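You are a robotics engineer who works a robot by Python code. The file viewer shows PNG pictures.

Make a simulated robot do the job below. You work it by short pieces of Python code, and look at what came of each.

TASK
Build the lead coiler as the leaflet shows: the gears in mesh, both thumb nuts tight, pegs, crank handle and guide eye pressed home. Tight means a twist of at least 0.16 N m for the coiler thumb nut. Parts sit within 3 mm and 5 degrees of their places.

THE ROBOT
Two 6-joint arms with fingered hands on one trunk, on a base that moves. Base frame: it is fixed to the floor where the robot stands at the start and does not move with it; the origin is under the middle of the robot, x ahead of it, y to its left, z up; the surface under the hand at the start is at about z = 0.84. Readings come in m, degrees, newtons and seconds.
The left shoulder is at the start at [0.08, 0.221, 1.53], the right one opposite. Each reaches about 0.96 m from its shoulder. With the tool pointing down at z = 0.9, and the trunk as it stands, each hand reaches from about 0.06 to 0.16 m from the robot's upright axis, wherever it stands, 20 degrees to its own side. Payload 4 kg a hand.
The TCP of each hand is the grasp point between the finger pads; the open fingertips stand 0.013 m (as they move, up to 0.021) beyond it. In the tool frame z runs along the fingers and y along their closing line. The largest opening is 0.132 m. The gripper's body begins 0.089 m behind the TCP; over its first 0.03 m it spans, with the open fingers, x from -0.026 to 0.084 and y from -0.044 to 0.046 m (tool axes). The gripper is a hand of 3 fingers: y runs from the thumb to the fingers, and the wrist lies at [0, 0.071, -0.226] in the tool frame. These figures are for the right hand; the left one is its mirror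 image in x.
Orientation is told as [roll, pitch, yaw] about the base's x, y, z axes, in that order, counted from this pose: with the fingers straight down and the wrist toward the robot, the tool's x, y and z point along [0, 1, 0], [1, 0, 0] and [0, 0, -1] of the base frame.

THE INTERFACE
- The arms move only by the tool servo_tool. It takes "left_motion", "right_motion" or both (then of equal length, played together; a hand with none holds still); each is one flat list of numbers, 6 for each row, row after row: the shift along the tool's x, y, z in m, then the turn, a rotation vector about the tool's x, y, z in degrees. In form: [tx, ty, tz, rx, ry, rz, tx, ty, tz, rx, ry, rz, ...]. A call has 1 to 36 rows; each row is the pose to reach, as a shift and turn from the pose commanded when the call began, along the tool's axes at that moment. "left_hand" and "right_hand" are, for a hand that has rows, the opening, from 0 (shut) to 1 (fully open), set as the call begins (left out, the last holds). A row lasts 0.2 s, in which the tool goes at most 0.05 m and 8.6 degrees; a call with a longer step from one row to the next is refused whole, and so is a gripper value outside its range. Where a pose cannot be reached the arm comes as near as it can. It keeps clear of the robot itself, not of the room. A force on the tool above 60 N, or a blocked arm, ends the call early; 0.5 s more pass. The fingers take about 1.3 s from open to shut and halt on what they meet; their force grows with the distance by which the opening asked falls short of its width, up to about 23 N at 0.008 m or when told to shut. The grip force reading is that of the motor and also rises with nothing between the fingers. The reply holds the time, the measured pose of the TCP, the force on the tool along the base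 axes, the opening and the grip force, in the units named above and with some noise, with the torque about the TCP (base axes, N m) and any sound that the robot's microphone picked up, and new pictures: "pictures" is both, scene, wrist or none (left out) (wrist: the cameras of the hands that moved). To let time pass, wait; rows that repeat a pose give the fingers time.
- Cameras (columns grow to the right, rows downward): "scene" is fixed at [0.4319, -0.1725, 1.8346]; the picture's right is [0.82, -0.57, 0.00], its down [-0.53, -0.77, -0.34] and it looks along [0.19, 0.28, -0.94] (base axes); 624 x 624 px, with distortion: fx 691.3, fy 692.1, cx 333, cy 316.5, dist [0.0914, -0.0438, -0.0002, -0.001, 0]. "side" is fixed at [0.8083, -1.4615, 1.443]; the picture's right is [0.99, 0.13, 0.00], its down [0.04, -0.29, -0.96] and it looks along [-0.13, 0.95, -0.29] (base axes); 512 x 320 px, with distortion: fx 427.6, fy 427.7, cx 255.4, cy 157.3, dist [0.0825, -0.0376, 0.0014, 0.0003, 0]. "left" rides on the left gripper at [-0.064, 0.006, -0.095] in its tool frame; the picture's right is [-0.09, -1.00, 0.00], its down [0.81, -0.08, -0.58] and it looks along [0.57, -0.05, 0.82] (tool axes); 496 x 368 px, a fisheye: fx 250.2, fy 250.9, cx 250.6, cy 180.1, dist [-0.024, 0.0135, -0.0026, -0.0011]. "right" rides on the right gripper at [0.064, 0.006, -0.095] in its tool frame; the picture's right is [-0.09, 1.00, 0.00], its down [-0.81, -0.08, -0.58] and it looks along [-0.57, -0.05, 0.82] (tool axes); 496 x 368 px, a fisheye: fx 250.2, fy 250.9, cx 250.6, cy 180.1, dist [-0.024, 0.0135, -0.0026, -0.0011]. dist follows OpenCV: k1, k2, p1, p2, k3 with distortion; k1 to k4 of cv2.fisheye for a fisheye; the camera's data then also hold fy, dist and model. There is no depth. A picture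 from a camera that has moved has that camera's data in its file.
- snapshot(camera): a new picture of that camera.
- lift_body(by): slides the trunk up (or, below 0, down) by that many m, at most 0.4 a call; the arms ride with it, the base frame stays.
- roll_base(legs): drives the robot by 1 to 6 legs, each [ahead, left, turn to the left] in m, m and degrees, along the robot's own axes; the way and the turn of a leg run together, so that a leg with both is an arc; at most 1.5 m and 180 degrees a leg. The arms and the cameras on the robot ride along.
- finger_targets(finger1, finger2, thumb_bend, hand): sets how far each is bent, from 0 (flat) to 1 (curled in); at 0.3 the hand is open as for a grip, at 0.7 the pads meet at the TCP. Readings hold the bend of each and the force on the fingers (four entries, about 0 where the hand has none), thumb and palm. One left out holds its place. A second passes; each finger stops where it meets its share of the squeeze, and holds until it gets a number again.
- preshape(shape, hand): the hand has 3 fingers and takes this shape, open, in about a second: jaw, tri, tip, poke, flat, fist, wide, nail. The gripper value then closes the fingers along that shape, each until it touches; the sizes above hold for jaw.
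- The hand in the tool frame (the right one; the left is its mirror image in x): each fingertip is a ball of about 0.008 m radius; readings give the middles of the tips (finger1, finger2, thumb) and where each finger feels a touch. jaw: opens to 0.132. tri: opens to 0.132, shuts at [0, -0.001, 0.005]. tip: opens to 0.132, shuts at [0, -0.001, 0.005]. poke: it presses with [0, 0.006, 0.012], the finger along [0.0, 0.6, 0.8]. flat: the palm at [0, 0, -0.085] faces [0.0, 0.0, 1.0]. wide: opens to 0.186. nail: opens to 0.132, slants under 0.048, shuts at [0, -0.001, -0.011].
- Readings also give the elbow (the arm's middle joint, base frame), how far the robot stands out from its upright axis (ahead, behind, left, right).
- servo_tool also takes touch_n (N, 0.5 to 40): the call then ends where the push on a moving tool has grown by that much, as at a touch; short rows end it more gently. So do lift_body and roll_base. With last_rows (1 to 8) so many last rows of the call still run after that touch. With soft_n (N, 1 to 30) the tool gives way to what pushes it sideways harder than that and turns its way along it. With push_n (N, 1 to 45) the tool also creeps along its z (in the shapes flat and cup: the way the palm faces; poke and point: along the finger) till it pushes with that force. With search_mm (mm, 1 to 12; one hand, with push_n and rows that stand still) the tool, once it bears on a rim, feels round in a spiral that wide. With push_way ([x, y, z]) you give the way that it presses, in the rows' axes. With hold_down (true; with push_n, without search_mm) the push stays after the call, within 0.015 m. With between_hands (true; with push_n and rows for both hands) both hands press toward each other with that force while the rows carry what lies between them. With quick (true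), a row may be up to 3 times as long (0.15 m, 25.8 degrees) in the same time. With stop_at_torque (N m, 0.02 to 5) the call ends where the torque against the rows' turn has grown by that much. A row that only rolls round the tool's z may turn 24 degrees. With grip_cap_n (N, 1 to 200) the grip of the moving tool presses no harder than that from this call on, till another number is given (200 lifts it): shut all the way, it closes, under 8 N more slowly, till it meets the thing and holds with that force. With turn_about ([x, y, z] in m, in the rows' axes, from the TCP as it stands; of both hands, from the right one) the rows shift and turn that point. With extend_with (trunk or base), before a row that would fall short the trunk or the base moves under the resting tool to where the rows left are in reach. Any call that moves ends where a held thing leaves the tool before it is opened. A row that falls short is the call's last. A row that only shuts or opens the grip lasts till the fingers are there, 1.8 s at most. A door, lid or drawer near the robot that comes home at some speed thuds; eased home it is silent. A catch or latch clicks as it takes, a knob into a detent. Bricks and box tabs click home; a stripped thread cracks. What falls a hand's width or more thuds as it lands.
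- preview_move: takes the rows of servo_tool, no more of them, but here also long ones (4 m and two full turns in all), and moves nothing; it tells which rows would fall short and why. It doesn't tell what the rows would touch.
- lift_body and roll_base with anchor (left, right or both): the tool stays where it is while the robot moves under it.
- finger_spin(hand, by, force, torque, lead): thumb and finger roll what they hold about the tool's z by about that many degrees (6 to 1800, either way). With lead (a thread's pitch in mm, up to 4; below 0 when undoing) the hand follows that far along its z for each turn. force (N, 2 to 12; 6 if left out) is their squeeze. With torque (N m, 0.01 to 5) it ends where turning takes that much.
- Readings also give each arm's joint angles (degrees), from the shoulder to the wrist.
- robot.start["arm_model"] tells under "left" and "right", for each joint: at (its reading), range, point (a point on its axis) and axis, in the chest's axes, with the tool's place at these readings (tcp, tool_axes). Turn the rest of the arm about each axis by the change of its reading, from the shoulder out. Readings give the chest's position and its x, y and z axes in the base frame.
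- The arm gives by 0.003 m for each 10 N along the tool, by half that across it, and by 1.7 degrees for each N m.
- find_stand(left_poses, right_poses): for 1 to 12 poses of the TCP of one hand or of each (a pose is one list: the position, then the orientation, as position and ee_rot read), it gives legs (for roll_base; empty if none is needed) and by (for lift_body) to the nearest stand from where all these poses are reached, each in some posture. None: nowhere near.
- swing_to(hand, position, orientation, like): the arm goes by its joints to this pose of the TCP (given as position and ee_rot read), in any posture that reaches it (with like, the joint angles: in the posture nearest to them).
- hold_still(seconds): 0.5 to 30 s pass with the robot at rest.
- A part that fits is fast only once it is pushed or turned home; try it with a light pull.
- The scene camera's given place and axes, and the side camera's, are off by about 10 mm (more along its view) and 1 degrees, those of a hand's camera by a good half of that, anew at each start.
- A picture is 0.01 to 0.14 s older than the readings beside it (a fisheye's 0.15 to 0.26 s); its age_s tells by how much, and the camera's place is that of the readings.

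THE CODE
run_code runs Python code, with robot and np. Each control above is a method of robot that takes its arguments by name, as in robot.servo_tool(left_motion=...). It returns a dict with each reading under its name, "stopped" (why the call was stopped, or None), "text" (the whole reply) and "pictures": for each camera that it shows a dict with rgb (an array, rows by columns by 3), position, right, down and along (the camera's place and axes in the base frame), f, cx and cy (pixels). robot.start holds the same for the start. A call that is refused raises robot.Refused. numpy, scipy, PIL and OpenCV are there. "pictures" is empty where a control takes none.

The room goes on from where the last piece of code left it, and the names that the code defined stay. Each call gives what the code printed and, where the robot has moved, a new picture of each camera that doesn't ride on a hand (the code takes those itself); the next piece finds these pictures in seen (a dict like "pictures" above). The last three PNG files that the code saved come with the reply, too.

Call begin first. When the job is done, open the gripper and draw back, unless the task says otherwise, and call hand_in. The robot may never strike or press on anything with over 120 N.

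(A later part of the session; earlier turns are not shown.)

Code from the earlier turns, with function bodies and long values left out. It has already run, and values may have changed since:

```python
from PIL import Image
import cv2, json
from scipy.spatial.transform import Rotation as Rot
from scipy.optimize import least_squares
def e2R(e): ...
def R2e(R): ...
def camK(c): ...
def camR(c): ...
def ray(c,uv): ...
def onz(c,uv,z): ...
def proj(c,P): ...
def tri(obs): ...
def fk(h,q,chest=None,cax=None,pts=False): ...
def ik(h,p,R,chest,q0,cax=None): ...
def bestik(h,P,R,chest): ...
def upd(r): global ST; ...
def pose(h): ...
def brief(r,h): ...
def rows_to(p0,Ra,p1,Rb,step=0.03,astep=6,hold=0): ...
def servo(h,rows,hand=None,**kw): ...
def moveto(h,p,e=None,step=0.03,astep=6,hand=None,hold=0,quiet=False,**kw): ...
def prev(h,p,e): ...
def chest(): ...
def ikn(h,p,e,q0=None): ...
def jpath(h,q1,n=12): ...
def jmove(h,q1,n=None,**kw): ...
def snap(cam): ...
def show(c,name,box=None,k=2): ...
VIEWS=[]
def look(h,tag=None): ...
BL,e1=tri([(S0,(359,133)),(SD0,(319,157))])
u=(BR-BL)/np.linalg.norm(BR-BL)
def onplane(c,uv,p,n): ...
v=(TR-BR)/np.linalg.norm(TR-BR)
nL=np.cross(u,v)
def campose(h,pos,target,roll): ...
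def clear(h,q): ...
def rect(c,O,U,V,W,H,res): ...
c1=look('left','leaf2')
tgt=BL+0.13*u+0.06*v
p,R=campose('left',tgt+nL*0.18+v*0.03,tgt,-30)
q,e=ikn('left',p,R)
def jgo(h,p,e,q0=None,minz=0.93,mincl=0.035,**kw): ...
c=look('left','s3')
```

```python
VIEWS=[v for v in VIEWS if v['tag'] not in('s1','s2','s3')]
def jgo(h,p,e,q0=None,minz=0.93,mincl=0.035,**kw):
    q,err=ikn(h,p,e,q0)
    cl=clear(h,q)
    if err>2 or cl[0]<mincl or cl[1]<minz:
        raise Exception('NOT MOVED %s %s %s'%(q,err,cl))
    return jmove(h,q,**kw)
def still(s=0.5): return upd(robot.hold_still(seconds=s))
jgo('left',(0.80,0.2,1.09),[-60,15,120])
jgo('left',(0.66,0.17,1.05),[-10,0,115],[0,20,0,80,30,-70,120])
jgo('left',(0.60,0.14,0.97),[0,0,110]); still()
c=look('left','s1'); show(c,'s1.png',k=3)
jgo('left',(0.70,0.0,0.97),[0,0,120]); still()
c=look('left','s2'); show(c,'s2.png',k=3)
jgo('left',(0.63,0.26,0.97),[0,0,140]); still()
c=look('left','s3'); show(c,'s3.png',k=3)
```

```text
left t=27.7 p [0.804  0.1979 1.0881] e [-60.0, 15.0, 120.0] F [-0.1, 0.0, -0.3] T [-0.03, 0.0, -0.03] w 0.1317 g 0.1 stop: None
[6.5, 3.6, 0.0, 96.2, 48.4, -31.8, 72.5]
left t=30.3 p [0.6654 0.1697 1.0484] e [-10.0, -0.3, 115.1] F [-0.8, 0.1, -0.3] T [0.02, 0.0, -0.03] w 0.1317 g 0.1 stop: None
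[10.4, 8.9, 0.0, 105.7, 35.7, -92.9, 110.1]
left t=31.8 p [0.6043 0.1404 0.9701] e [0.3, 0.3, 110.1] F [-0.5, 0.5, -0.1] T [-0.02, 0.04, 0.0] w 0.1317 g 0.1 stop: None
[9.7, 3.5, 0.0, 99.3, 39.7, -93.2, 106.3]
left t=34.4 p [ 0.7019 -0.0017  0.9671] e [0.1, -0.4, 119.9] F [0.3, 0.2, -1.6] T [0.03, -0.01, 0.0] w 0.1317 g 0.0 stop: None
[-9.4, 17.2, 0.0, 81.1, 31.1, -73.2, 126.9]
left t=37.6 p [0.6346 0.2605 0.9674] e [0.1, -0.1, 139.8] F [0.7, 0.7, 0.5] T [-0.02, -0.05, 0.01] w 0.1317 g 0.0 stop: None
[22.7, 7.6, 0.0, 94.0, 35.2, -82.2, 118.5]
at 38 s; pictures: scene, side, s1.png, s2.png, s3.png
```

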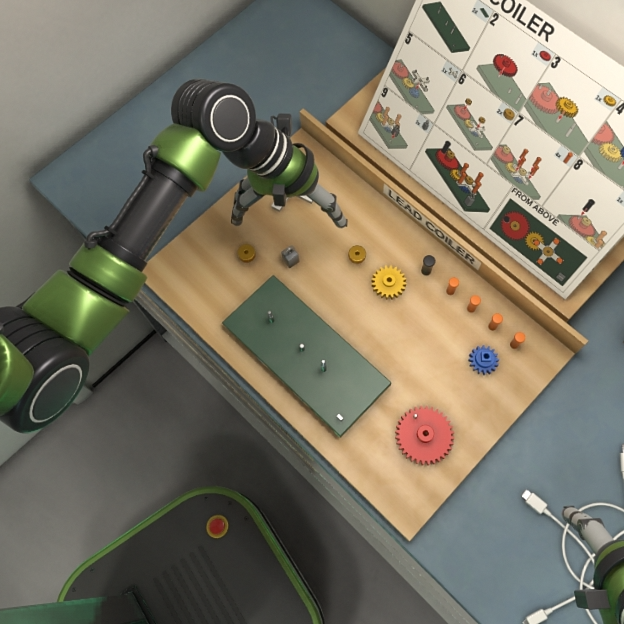

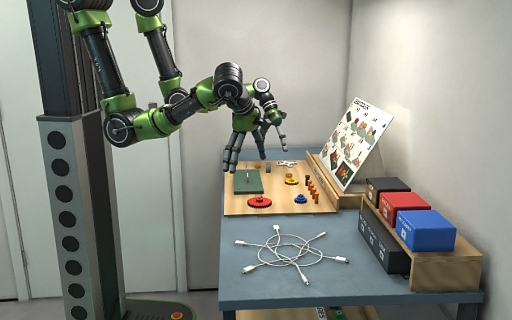

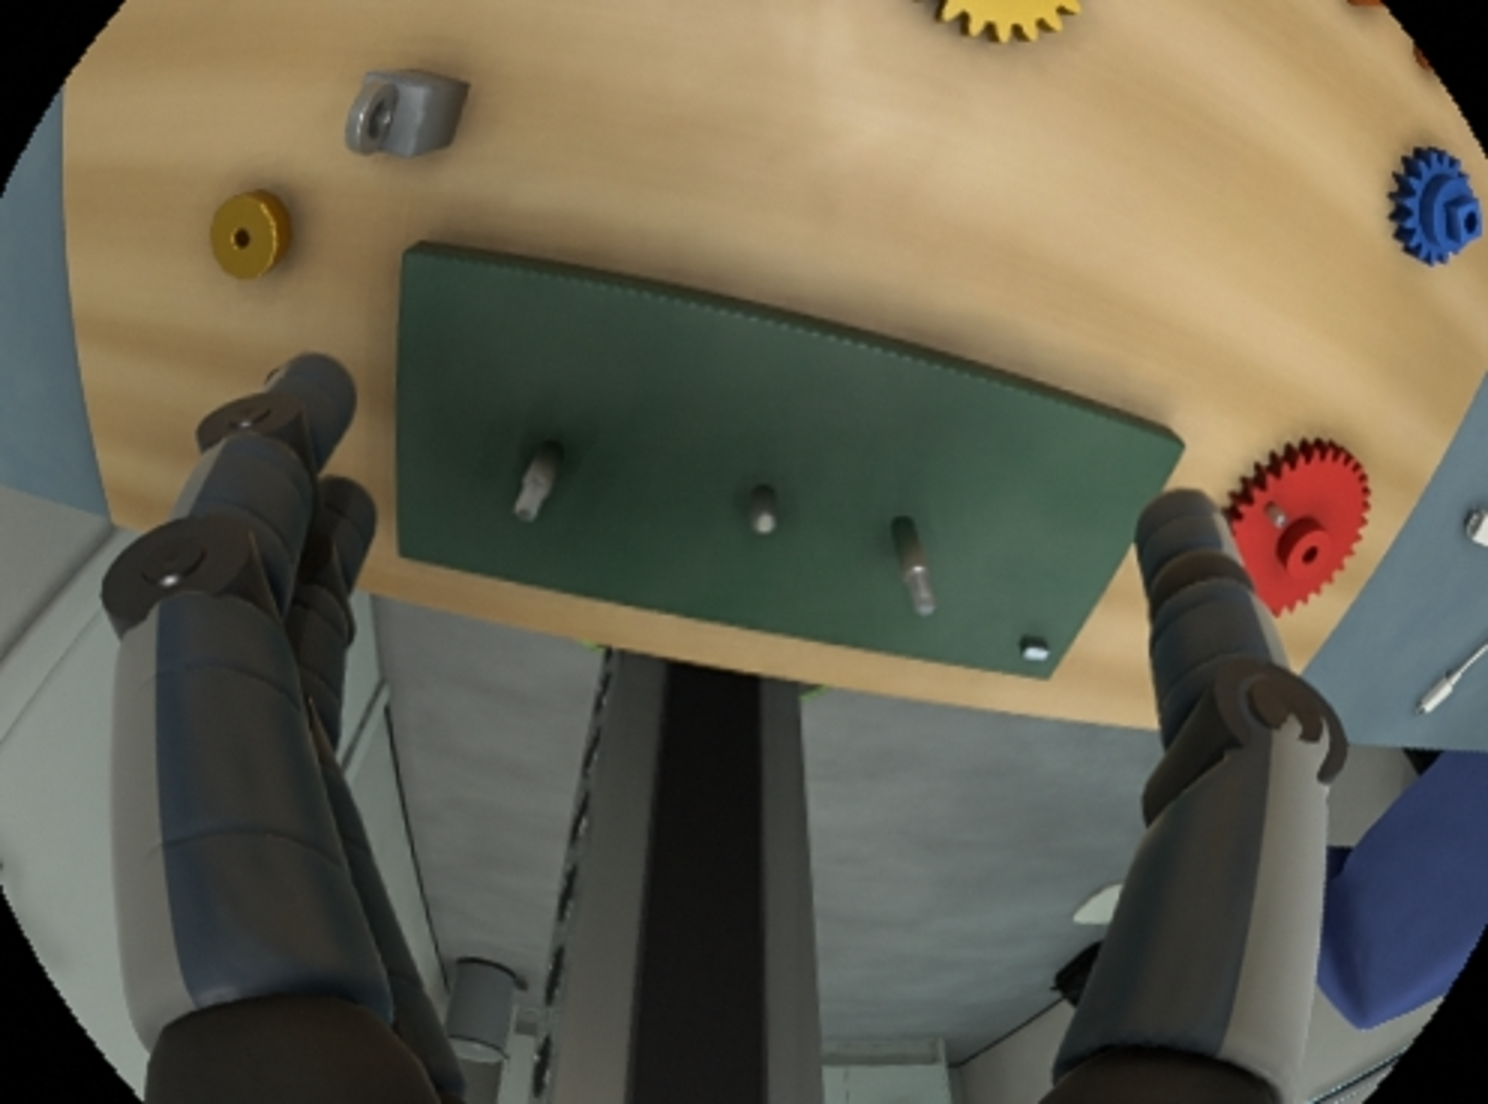

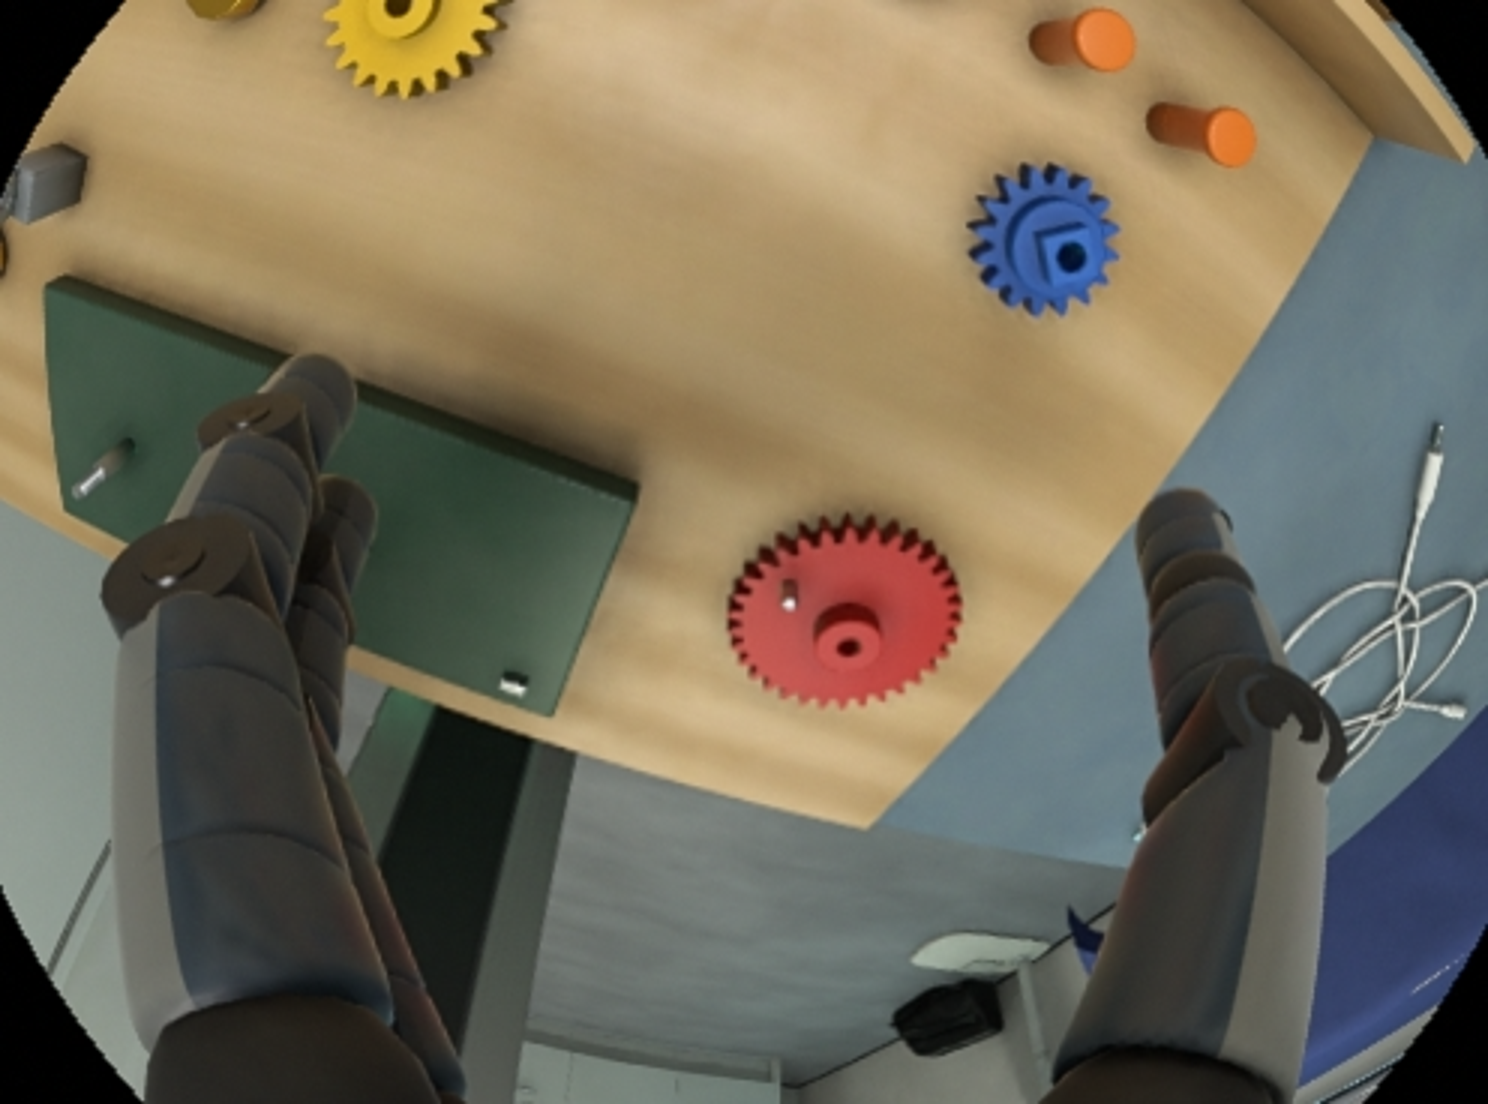

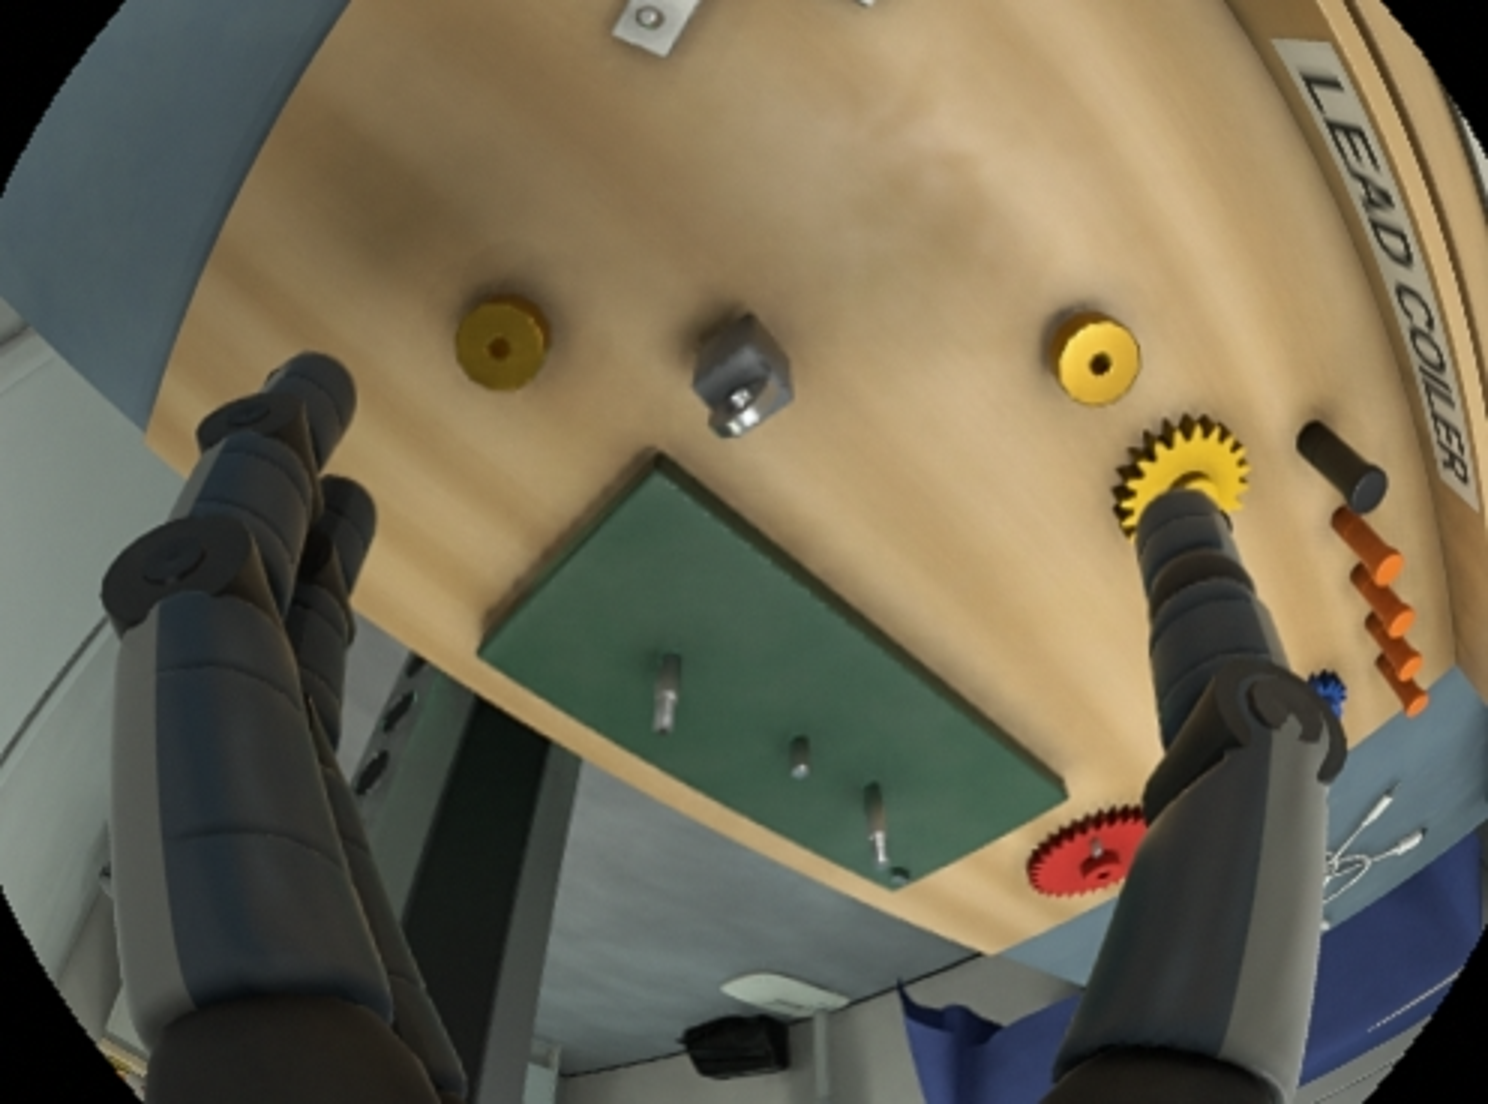

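```python
plan=[((0.72,0.18,0.96),[0,0,90]),((0.68,0.10,0.98),[0,0,150]),((0.60,0.02,0.95),[0,0,140]),((0.72,-0.03,0.98),[0,0,90]),((0.66,0.10,1.0),[-20,-15,120]),((0.56,0.12,0.96),[0,-20,100]),((0.74,0.08,0.98),[0,20,125]),((0.66,0.28,0.96),[0,0,100])]
for i,(p,e) in enumerate(plan):
    try:
        jgo('left',p,e,minz=0.92); still(); look('left','s%d'%(i+4))
    except Exception as ex: print(i,ex)
def sheet(cs,name,k=1.5,cols=2):
    ims=[Image.fromarray(c['rgb'] if isinstance(c,dict) else c) for c in cs]
    w,h=int(ims[0].width*k),int(ims[0].height*k)
    S=Image.new('RGB',(w*cols,h*int(np.ceil(len(ims)/cols))))
    for i,im in enumerate(ims): S.paste(im.resize((w,h),Image.BICUBIC),((i%cols)*w,(i//cols)*h))
    S.save(name)
vs=[v for v in VIEWS if v['tag'][0]=='s'][3:]
print([v['tag'] for v in vs])
sheet(vs[:4],'a.png'); sheet(vs[4:],'b.png')
```

```text
left t=40.7 p [0.7248 0.1785 0.9552] e [0.4, 0.1, 89.8] F [0.1, 0.1, 0.1] T [0.03, -0.02, 0.03] w 0.1317 g 0.1 stop: None
[11.5, 28.4, 0.0, 62.1, 39.5, -98.1, 81.5]
left t=44.4 p [0.6862 0.1004 0.9791] e [0.1, -0.2, 150.4] F [-1.2, -0.1, -0.3] T [0.03, 0.03, 0.0] w 0.1317 g 0.0 stop: None
[-0.5, 9.5, 0.0, 93.5, 19.6, -68.0, 149.4]
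left t=46.5 p [0.602  0.021  0.9469] e [0.2, -0.4, 140.1] F [-0.1, -1.0, -0.2] T [0.02, 0.03, 0.02] w 0.1317 g 0.1 stop: None
[-11.4, -1.0, 0.0, 100.8, 19.6, -64.9, 148.8]
left t=49.7 p [ 0.7219 -0.0313  0.9763] e [0.0, 0.2, 89.8] F [-0.7, -0.2, 0.9] T [0.0, -0.02, 0.03] w 0.1317 g 0.0 stop: None
[-10.4, 27.0, 0.0, 67.8, 39.5, -86.9, 101.0]
left t=52.3 p [0.6643 0.0996 0.9977] e [-19.5, -15.0, 119.8] F [-0.9, 0.4, -0.8] T [0.01, 0.02, 0.04] w 0.1317 g 0.1 stop: None
[-9.2, 5.9, 0.0, 100.9, 10.3, -78.2, 120.2]
5 NOT MOVED [ -4.5488   0.7137   0.     102.4699  19.5275 -97.5849 108.1871] 4.1816792502301736e-13 (np.float64(0.20039415769346983), np.float64(0.9187142192238571))
left t=54.9 p [0.7437 0.0806 0.979 ] e [0.3, 19.7, 125.0] F [-0.5, -0.1, 0.1] T [0.0, 0.02, 0.01] w 0.1317 g 0.0 stop: None
[7.0, 15.8, 0.0, 78.7, 55.0, -68.6, 109.0]
left t=57.9 p [0.663  0.2816 0.9585] e [0.1, 0.0, 100.2] F [-0.5, -0.1, -0.8] T [0.01, -0.03, 0.0] w 0.1317 g 0.1 stop: None
[24.3, 20.7, 0.0, 74.4, 39.8, -102.8, 82.4]
['s4', 's5', 's6', 's7', 's8', 's10', 's11']
at 58 s; pictures: scene, side, a.png, b.png
```

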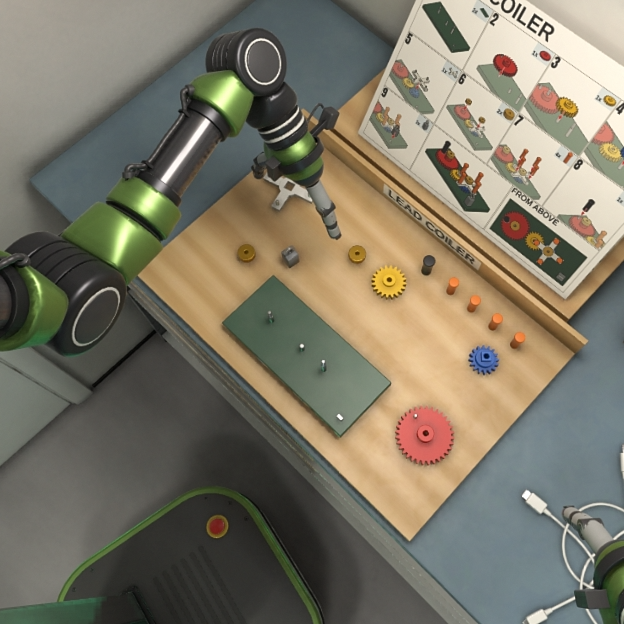

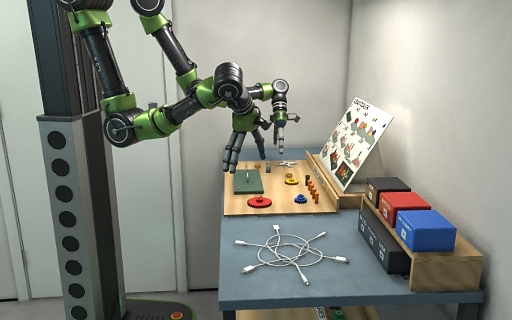

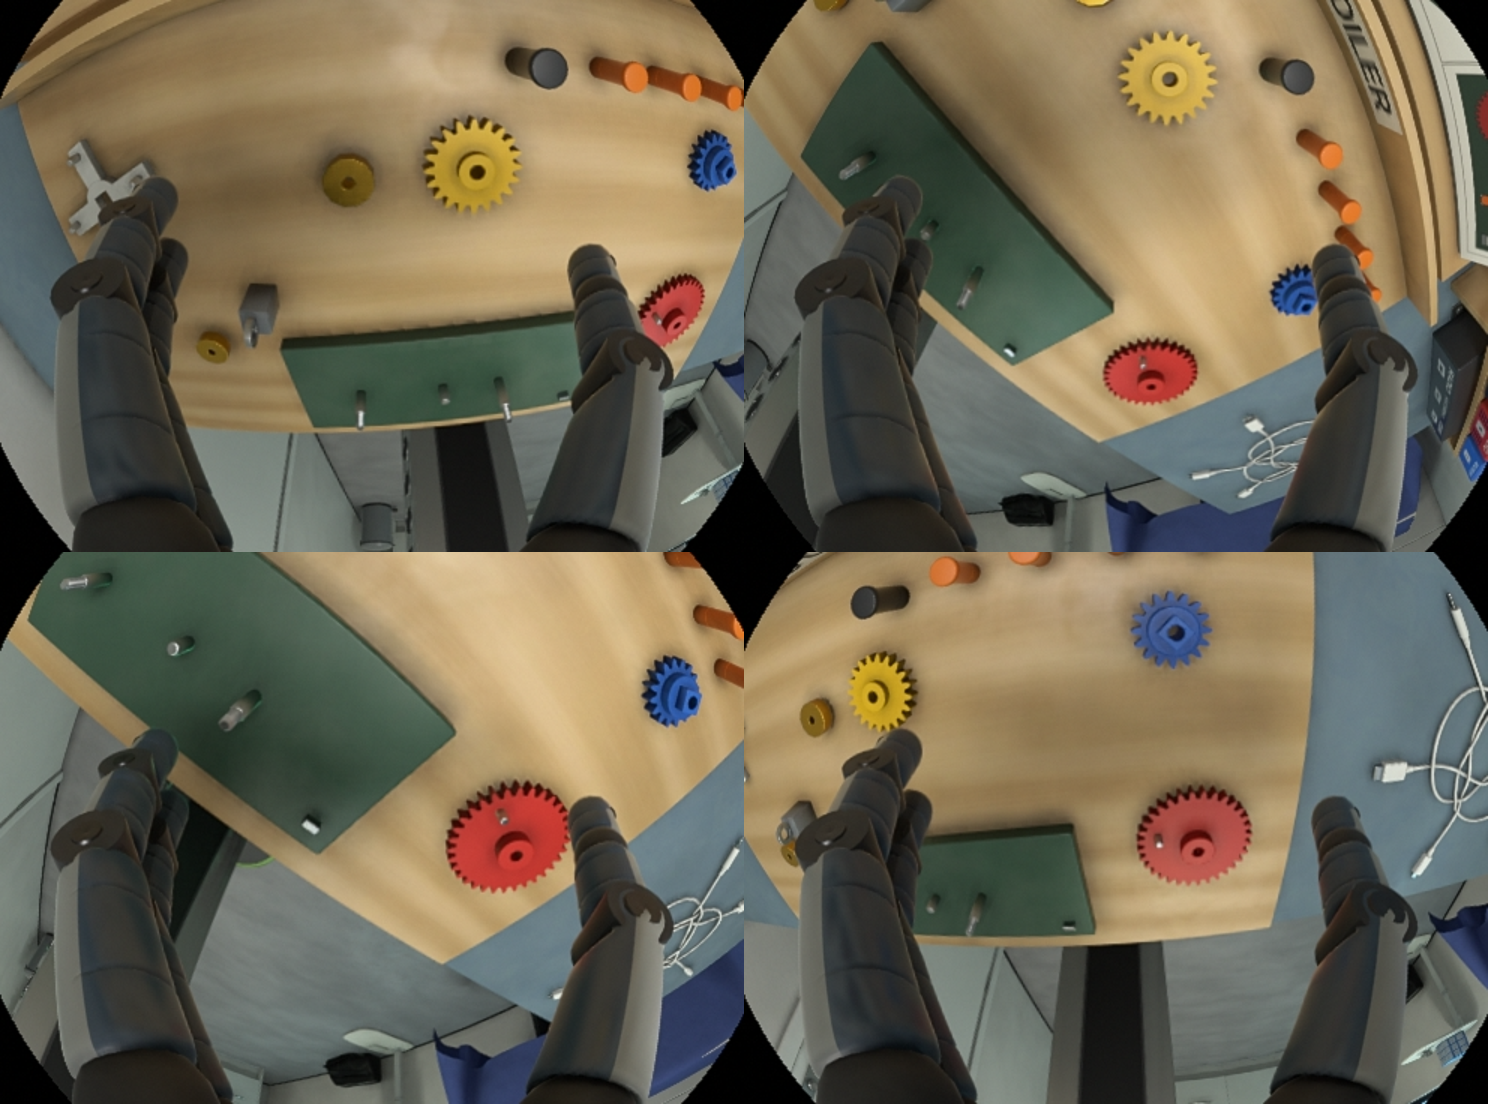

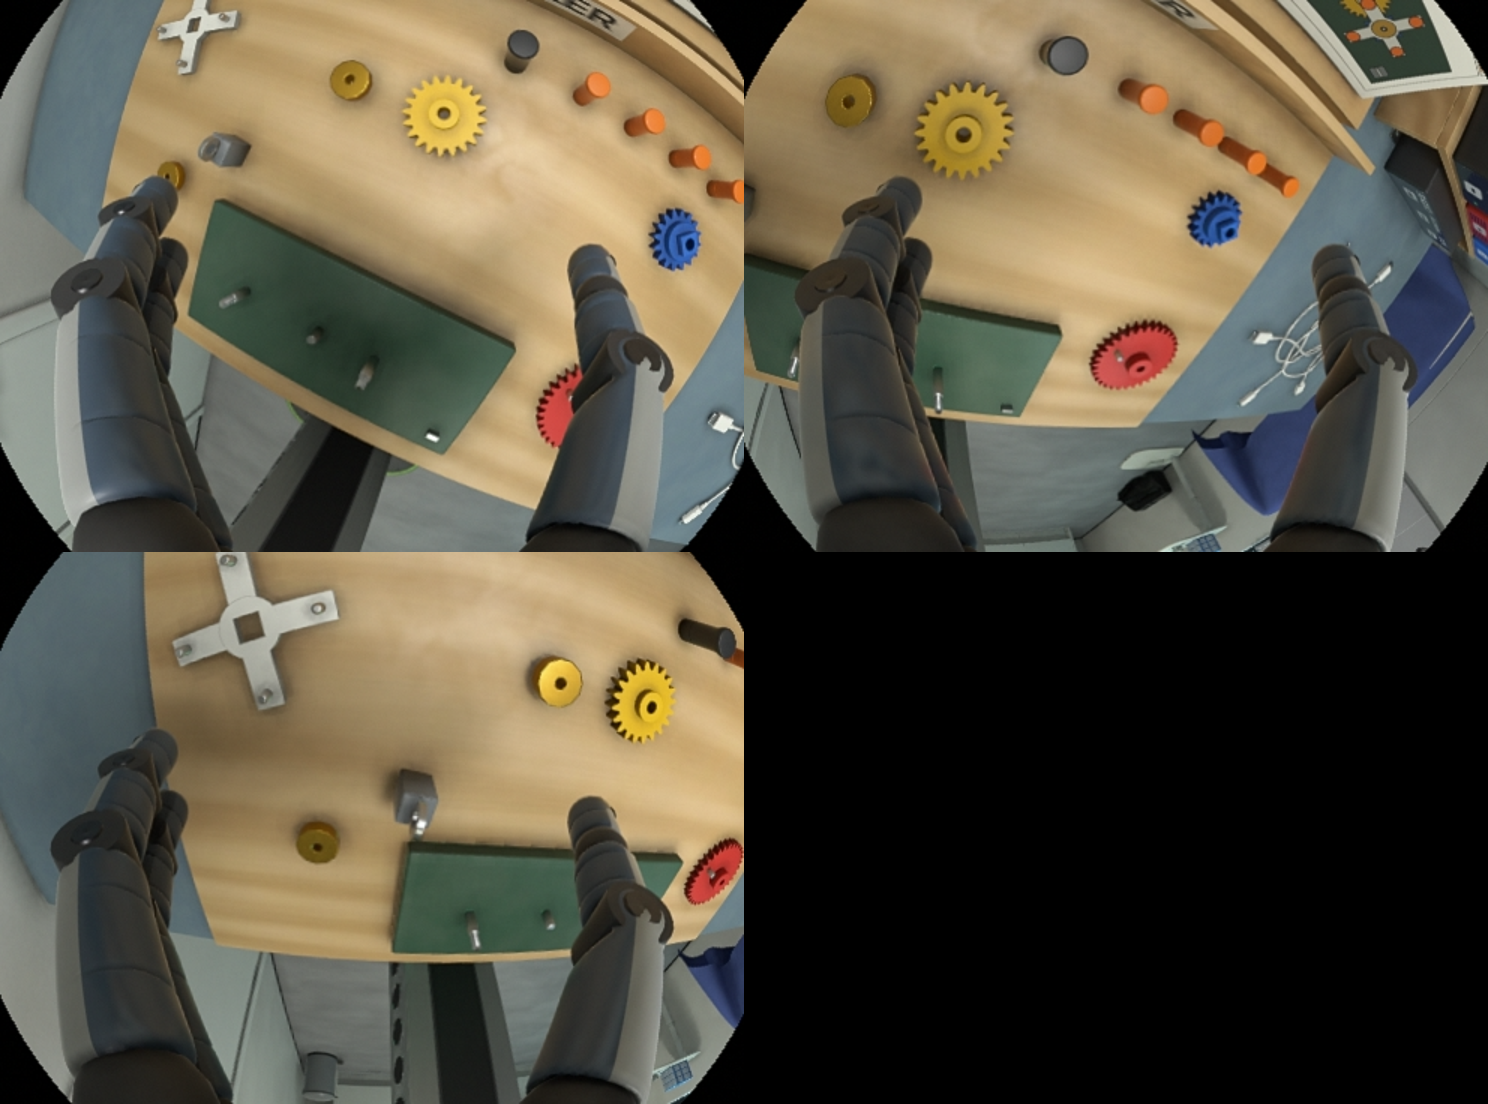

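```python
VD={v['tag']:v for v in VIEWS}
PK={
's1':(3,0,0,dict(nutA=(241,238),red=(1310,554),blue=(1470,222),c2=(399,554),c3=(1049,678),c4=(1184,447),c1=(404,254),ax2=(764,523),tab=(1035,652))),
's2':(3,0,0,dict(blue=(1071,257),red=(848,647),p3=(1104,39),p4=(1231,136),c1=(45,287),c4=(637,503),c3=(552,715))),
's3':(3,0,0,dict(nutA=(499,348),nutB=(1100,363),c1=(657,468),c2=(478,654),c4=(1068,798),c3=(893,890),handle=(1368,489),p1=(1388,568),ax2=(800,771))),
's4':(1.5,0,0,dict(yel=(478,172),nutB=(348,183),nutA=(212,351),handle=(548,68),p1=(635,77),p2=(692,87),p3=(735,97),blue=(729,170),red=(677,324))),
's5':(1.5,744,0,dict(yel=(1170,79),handle=(1297,76),p1=(1331,155),p2=(1351,212),red=(1151,386),c4=(1113,312),c3=(1014,365),c2=(801,157))),
's6':(1.5,0,552,dict(red=(516,855),blue=(693,702),c4=(455,734),c3=(318,853),c2=(28,620),ax2=(174,648),tab=(311,826))),
's7':(1.5,744,552,dict(blue=(1176,632),yel=(873,697),nutB=(812,719),red=(1198,852),handle=(864,602),p1=(944,571))),
's8':(1.5,0,0,dict(nutB=(349,79),yel=(444,113),handle=(523,44),p1=(598,85),p2=(652,121),p3=(701,156),blue=(689,244),c2=(188,314),c3=(443,453),c4=(515,350),tab=(432,436))),
's10':(1.5,744,0,dict(nutB=(849,101),yel=(963,134),handle=(1067,55),p1=(1153,99),p2=(1211,134),p3=(1256,162),p4=(1290,186),blue=(1229,232),red=(1140,369))),
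's11':(1.5,0,552,dict(nutB=(560,683),yel=(651,707),nutA=(317,847),handle=(727,642),c2=(393,952))),
'A':(2,0,0,dict(nutA=(276,163),nutB=(531,56),yel=(634,105),handle=(728,52),p1=(790,99),p2=(833,137),p3=(870,170),p4=(901,201),blue=(846,240),red=(745,386),c2=(318,320),c3=(610,424),c4=(680,323)))}
OBS=[(t,n,np.array([(x-ox)/k-0.5+0.5/k,(y-oy)/k-0.5+0.5/k])) for t,(k,ox,oy,d) in PK.items() for n,(x,y) in d.items()]
def setcam(c,P,Rc):
    d=dict(c); d['position']=P; d['right'],d['down'],d['along']=Rc.T; return d
def corr(c,x,dv=None):
    # x: mounting correction in camera axes (mm, deg); dv: the view's own pose noise
    Rc=camR(c); P=np.array(c['position'])+Rc@x[:3]*1e-3; Rc=Rc@Rot.from_rotvec(x[3:6],degrees=True).as_matrix()
    if dv is not None:
        P=P+dv[:3]*1e-3; Rc=Rot.from_rotvec(dv[3:],degrees=True).as_matrix()@Rc
    return setcam(c,P,Rc)
def BA(OBS,sp=0.3,sr=0.08,spx=0.5):
    names=sorted({n for t,n,u_ in OBS}); tags=sorted({t for t,n,u_ in OBS})
    P0=np.array([tri([(VD[t],uv) for t,n2,uv in OBS if n2==n])[0] for n in names])*1000
    by={t:([names.index(n) for t2,n,uv in OBS if t2==t],np.array([uv for t2,n,uv in OBS if t2==t])) for t in tags}
    def f(x,raw=False):
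        P=x[6:6+3*len(names)].reshape(-1,3)*1e-3; D=x[6+3*len(names):].reshape(-1,6); r=[]
        for i,t in enumerate(tags):
            r.append((proj(corr(VD[t],x[:6],D[i]),P[by[t][0]])-by[t][1]).ravel()/spx)
        if raw: return r
        return np.r_[np.concatenate(r),(D/np.r_[[sp]*3,[sr]*3]).ravel(),x[:3]/6,x[3:6]/0.6]
    s=least_squares(f,np.r_[np.zeros(6),P0.ravel(),np.zeros(6*len(tags))],loss='soft_l1',f_scale=2)
    cov=np.linalg.inv(s.jac.T@s.jac); sd=np.sqrt(np.diag(cov))
    print('mount',s.x[:6],'sd',sd[:6])
    for t,r,D in zip(tags,f(s.x,True),s.x[6+3*len(names):].reshape(-1,6)): print(t,'rms px %.2f'%(np.sqrt(np.mean(r**2))*spx),D.round(2))
    W={n:s.x[6+3*i:9+3*i]*1e-3 for i,n in enumerate(names)}
    for i,n in enumerate(names): print(n,W[n],sd[6+3*i:9+3*i].round(2))
    return s.x[:6],W
XL,W=BA(OBS)
```

```text
mount [-0.0151  0.9558  4.2793  0.3347 -0.1178 -0.3021] sd [0.5272 0.7441 0.7826 0.1169 0.0962 0.0874]
A rms px 0.35 [-0.03  0.06  0.27 -0.01  0.09  0.06]
s1 rms px 0.27 [ 0.16 -0.18 -0.26 -0.05 -0.07  0.  ]
s10 rms px 0.30 [ 0.07 -0.14  0.02 -0.01 -0.03  0.09]
s11 rms px 0.32 [-0.04  0.03 -0.15  0.03 -0.01 -0.03]
s2 rms px 0.20 [ 0.23  0.08  0.11  0.   -0.03  0.02]
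s3 rms px 0.29 [-0.1  -0.1   0.13 -0.01  0.01  0.02]
s4 rms px 0.37 [ 0.31  0.06 -0.06 -0.01 -0.04 -0.05]
s5 rms px 0.24 [-0.07  0.    0.24 -0.02  0.04 -0.06]
s6 rms px 0.28 [ 0.09  0.14 -0.13  0.06 -0.   -0.04]
s7 rms px 0.24 [-0.38  0.02 -0.11  0.    0.06  0.03]
s8 rms px 0.28 [-0.27  0.01 -0.04 -0.01  0.04 -0.  ]
ax2 [0.5517 0.1111 0.8806] [0.67 0.58 1.19]
blue [ 0.7676 -0.0548  0.8752] [0.54 0.57 1.12]
c1 [0.5809 0.2371 0.8641] [0.71 0.64 1.3 ]
c2 [0.4761 0.2153 0.8649] [0.88 0.63 1.19]
c3 [ 0.5254 -0.0277  0.8646] [0.87 0.82 1.35]
c4 [ 0.6302 -0.0071  0.8631] [0.54 0.62 1.2 ]
handle [0.7866 0.1116 0.8879] [0.5  0.49 0.99]
nutA [0.5684 0.2946 0.8643] [0.76 0.61 1.31]
nutB [0.7107 0.1938 0.8634] [0.52 0.51 1.04]
p1 [0.7965 0.0622 0.8859] [0.53 0.5  0.99]
p2 [0.8043 0.0218 0.8872] [0.62 0.79 1.24]
p3 [ 0.8134 -0.0196  0.8869] [0.6  0.71 1.2 ]
p4 [ 0.8222 -0.0614  0.8856] [0.82 1.21 1.75]
red [ 0.6264 -0.0942  0.8694] [0.61 0.74 1.19]
tab [ 0.5384 -0.0067  0.8712] [1.3  1.18 2.07]
yel [0.725  0.1276 0.8659] [0.5  0.49 1.05]
at 58 s; pictures: none, as the robot has not moved
```

```python
jgo('left',(0.62,0.18,1.07),[-10,0,110])
q,e=ikn('left',(0.62,0.12,1.07),[10,-10,-120],[0,10,0,90,-30,-90,-110]); print(q,e,clear('left',q))
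for p,R in jpath('left',q,8): print(p,R2e(R).round(0))
```

```text
left t=60.4 p [0.6235 0.1783 1.0672] e [-9.9, -0.3, 109.8] F [0.4, -0.3, 0.2] T [0.0, -0.02, 0.01] w 0.1317 g 0.1 stop: None
[13.4, 5.3, 0.0, 113.5, 39.2, -100.8, 106.7]
[  -4.0287    6.2291    0.      113.7415  -23.3861  -97.7517 -119.3468] 2.7654662917440224e-13 (np.float64(0.21681526603059337), np.float64(1.0382078288386098))
[0.6183 0.1785 1.0709] [-10.  -0. 110.]
[0.6608 0.1979 1.0807] [-26. -14.  91.]
[0.6979 0.1968 1.1003] [-35. -32.  72.]
[0.7224 0.1761 1.1186] [-32. -49.  46.]
[0.73   0.1438 1.1268] [-10. -61.   3.]
[0.7193 0.112  1.1207] [ 21. -56. -48.]
[0.6933 0.093  1.1031] [ 29. -40. -79.]
[0.6576 0.0952 1.0826] [  24.  -23. -101.]
[0.62 0.12 1.07] [  10.  -10. -120.]
at 60 s; pictures: scene, side
```

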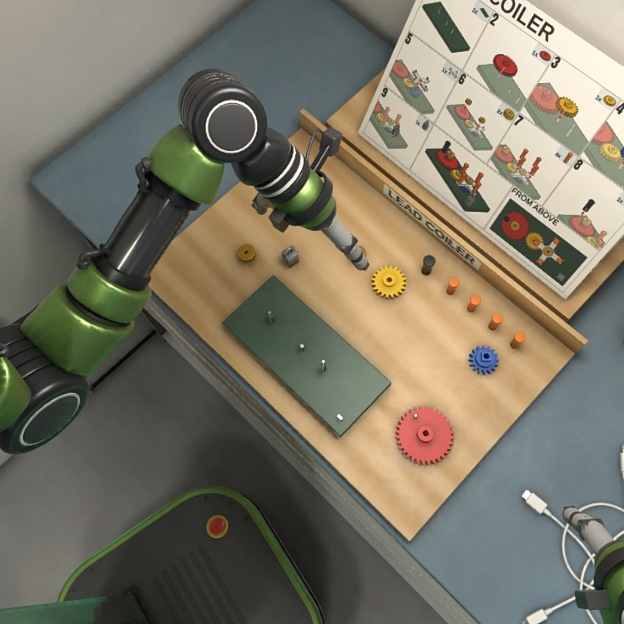

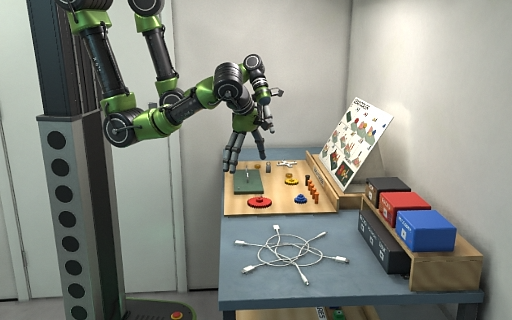

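```python
jmove('left',q)
plan=[((0.56,0.12,0.97),[0,0,-110]),((0.68,0.10,0.97),[0,0,-90]),((0.66,-0.02,0.97),[0,0,-130]),((0.60,0.2,0.96),[0,0,-165]),((0.57,0.05,0.96),[0,0,-85]),((0.72,0.0,0.97),[0,0,-165])]
for i,(p,e) in enumerate(plan):
    try:
        jgo('left',p,e,minz=0.92); still(); look('left','t%d'%(i+1))
    except Exception as ex: print(i,ex)
VD={v['tag']:v for v in VIEWS}
def overlay(c,Wp,k=3):
    im=cv2.resize(c['rgb'],None,fx=k,fy=k,interpolation=cv2.INTER_CUBIC)
    for n,P in Wp.items():
        uv=(proj(c,P)+0.5)*k-0.5
        if np.all(np.abs(uv)<5000): cv2.circle(im,(int(round(uv[0]*16)),int(round(uv[1]*16))),32,(0,255,255),-1,cv2.LINE_AA,4)
    return im
vs=[overlay(corr(v,XL),W,1.5) for v in VIEWS if v['tag'][0]=='t']
sheet(vs[:4],'a.png',k=1); sheet(vs[4:],'b.png',k=1)
```

```text
left t=68.1 p [0.625  0.1205 1.0658] e [9.9, -10.1, -120.1] F [0.1, 0.1, 0.0] T [0.0, -0.04, -0.02] w 0.1317 g 0.1 stop: None
[-3.9, 6.1, 0.0, 113.8, -23.2, -97.5, -119.5]
left t=69.8 p [0.5658 0.1181 0.9673] e [-0.1, -0.2, -109.8] F [-0.3, -0.2, -0.4] T [0.02, 0.0, -0.02] w 0.1317 g 0.0 stop: None
[-13.6, -1.7, 0.0, 104.8, -39.8, -96.1, -103.0]
left t=71.9 p [0.6824 0.101  0.9657] e [-0.3, 0.0, -89.9] F [-0.4, 0.2, -0.4] T [0.0, 0.03, 0.01] w 0.1317 g 0.2 stop: None
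[-12.4, 20.7, 0.0, 75.7, -40.0, -103.1, -84.6]
left t=74.9 p [ 0.664  -0.0197  0.9666] e [-0.5, -0.2, -130.2] F [0.0, 0.1, 0.4] T [0.01, -0.03, -0.01] w 0.1317 g 0.0 stop: None
[-26.1, 16.4, 0.0, 82.1, -38.6, -88.1, -106.4]
left t=78.1 p [0.604  0.2016 0.9569] e [0.1, 0.0, -165.2] F [0.6, -0.3, 0.0] T [0.04, 0.01, 0.01] w 0.1317 g 0.1 stop: None
[7.2, -3.9, 0.0, 105.3, -5.5, -61.8, -171.4]
4 NOT MOVED [ -21.813     7.3362    0.       92.5364  -39.1086 -114.7688  -75.3409] 7.73456542239251e-10 (np.float64(0.17573160638505042), np.float64(0.9139505730516391))
left t=81.1 p [0.7244 0.0011 0.9672] e [-0.3, -0.5, -164.7] F [0.8, 0.3, -0.2] T [-0.01, 0.06, 0.01] w 0.1317 g 0.1 stop: None
[-18.3, 18.7, 0.0, 78.9, -23.1, -65.0, -142.8]
at 82 s; pictures: scene, side, a.png, b.png
```

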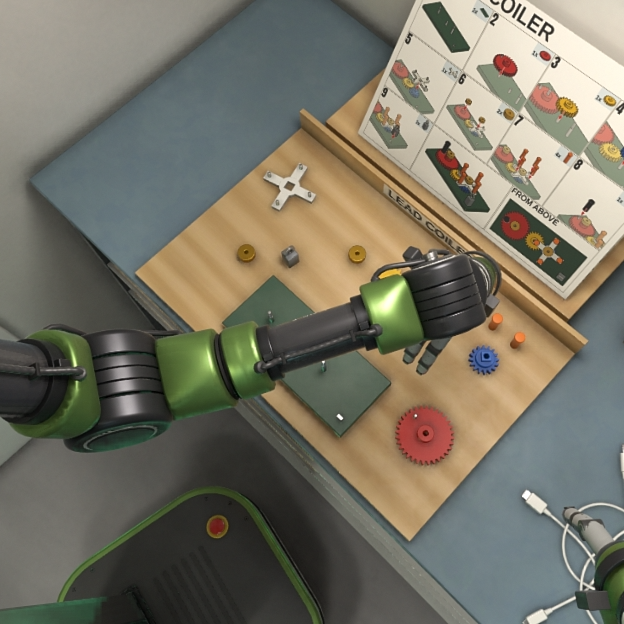

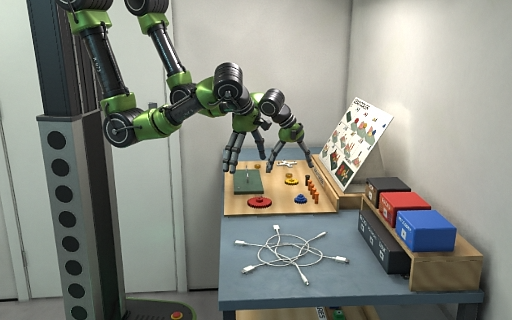

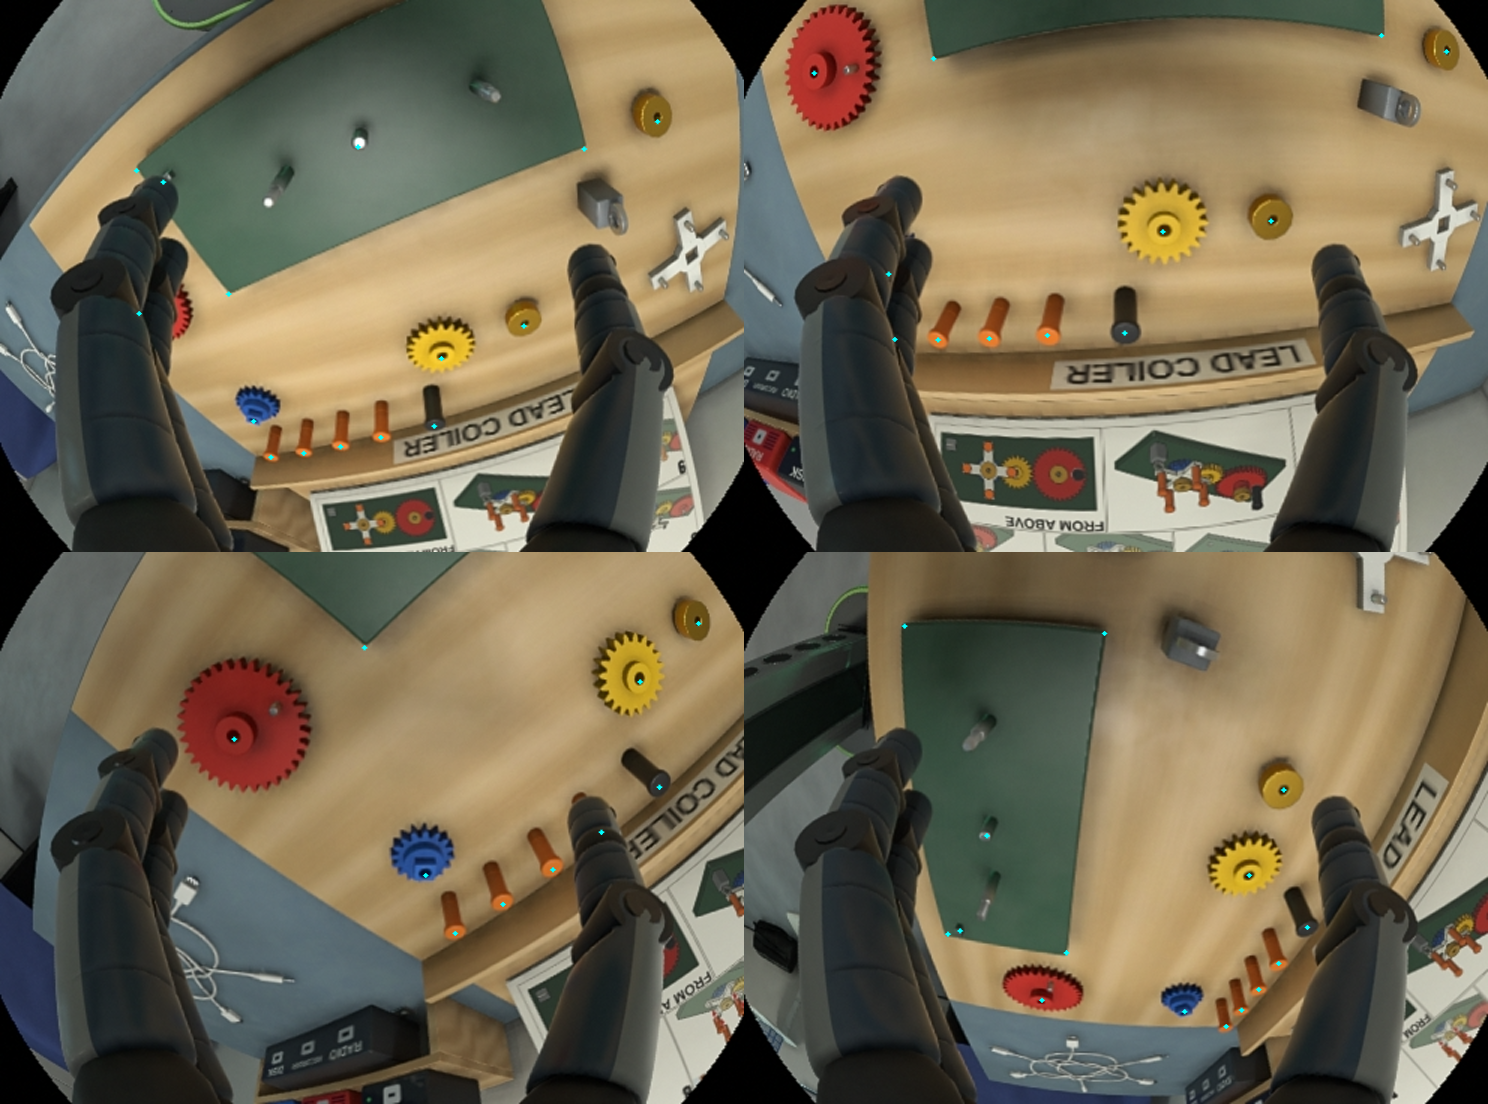

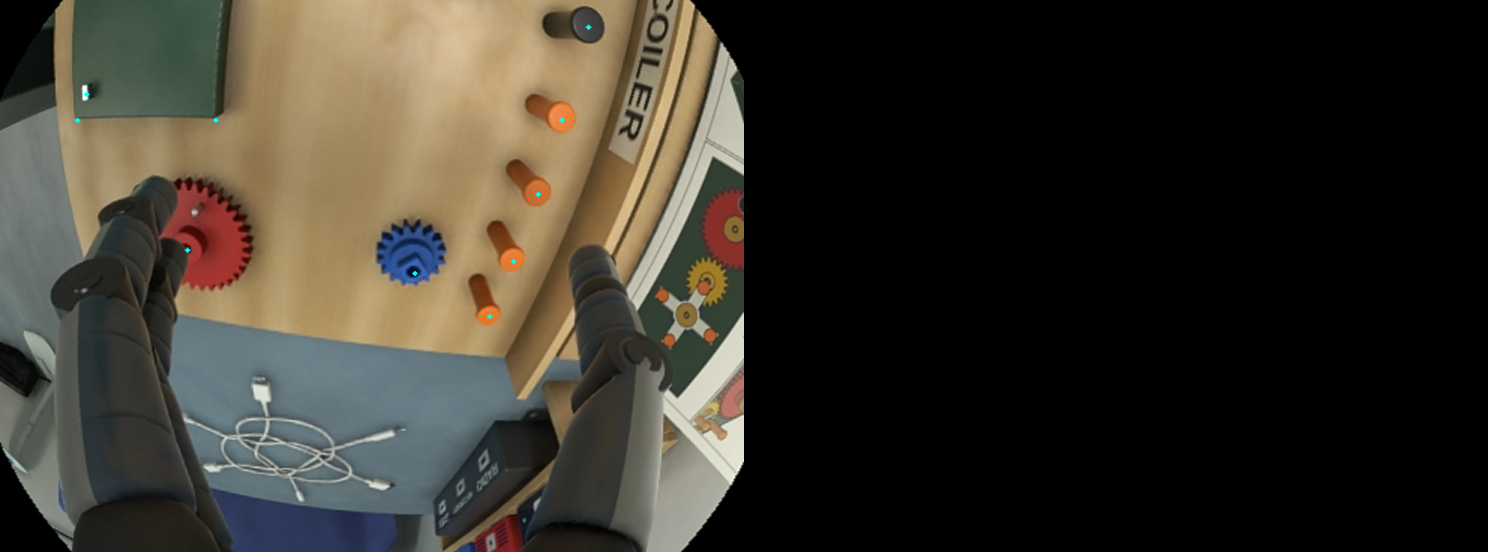

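```python
def patch(c,P,half=0.02,res=0.0002):
    # top view of the horizontal plane through P; picture up = +x, left = +y
    n=int(round(half/res)); g=np.arange(-n,n+1)*res
    A,B=np.meshgrid(g,g); Q=np.stack([P[0]-B,P[1]-A,np.full_like(A,P[2])],-1)
    uv=proj(c,Q.reshape(-1,3)).reshape(A.shape+(2,)).astype(np.float32)
    return cv2.remap(c['rgb'],uv[...,0],uv[...,1],cv2.INTER_CUBIC)
def grid(ims,cols,name,labels=None):
    h,w=ims[0].shape[:2]; rows=int(np.ceil(len(ims)/cols)); S=np.zeros((rows*(h+2),cols*(w+2),3),np.uint8)
    for i,im in enumerate(ims):
        im=im.copy()
        if labels: cv2.putText(im,labels[i],(2,11),cv2.FONT_HERSHEY_SIMPLEX,0.4,(255,255,255),1,cv2.LINE_AA)
        S[(i//cols)*(h+2):(i//cols)*(h+2)+h,(i%cols)*(w+2):(i%cols)*(w+2)+w]=im
    Image.fromarray(S).save(name)
vis={t:set(d[3]) for t,d in PK.items()}
vis.update(t1={'c1','c3','c4','ax2','nutA','nutB','yel','handle','p1','p2','p3','p4'},t2={'red','c1','c4','nutA','nutB','yel','handle','p1','p2','p3'},t3={'red','c4','blue','yel','nutB','handle','p2','p3','p4'},t4={'c1','c2','c3','c4','ax2','nutB','yel','handle','p1','red'},t6={'c3','c4','blue','handle','p1','p2','p3','p4','tab'})
ims=[];lb=[]
for n in ['red','yel','blue','nutA','nutB','handle','p1']:
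    for t in vis:
        if n in vis[t]: ims.append(patch(corr(VD[t],XL),W[n],0.016,0.00025)); lb.append(n+' '+t)
grid(ims,12,'a.png',lb)
```

```text
at 82 s; pictures: a.png
```

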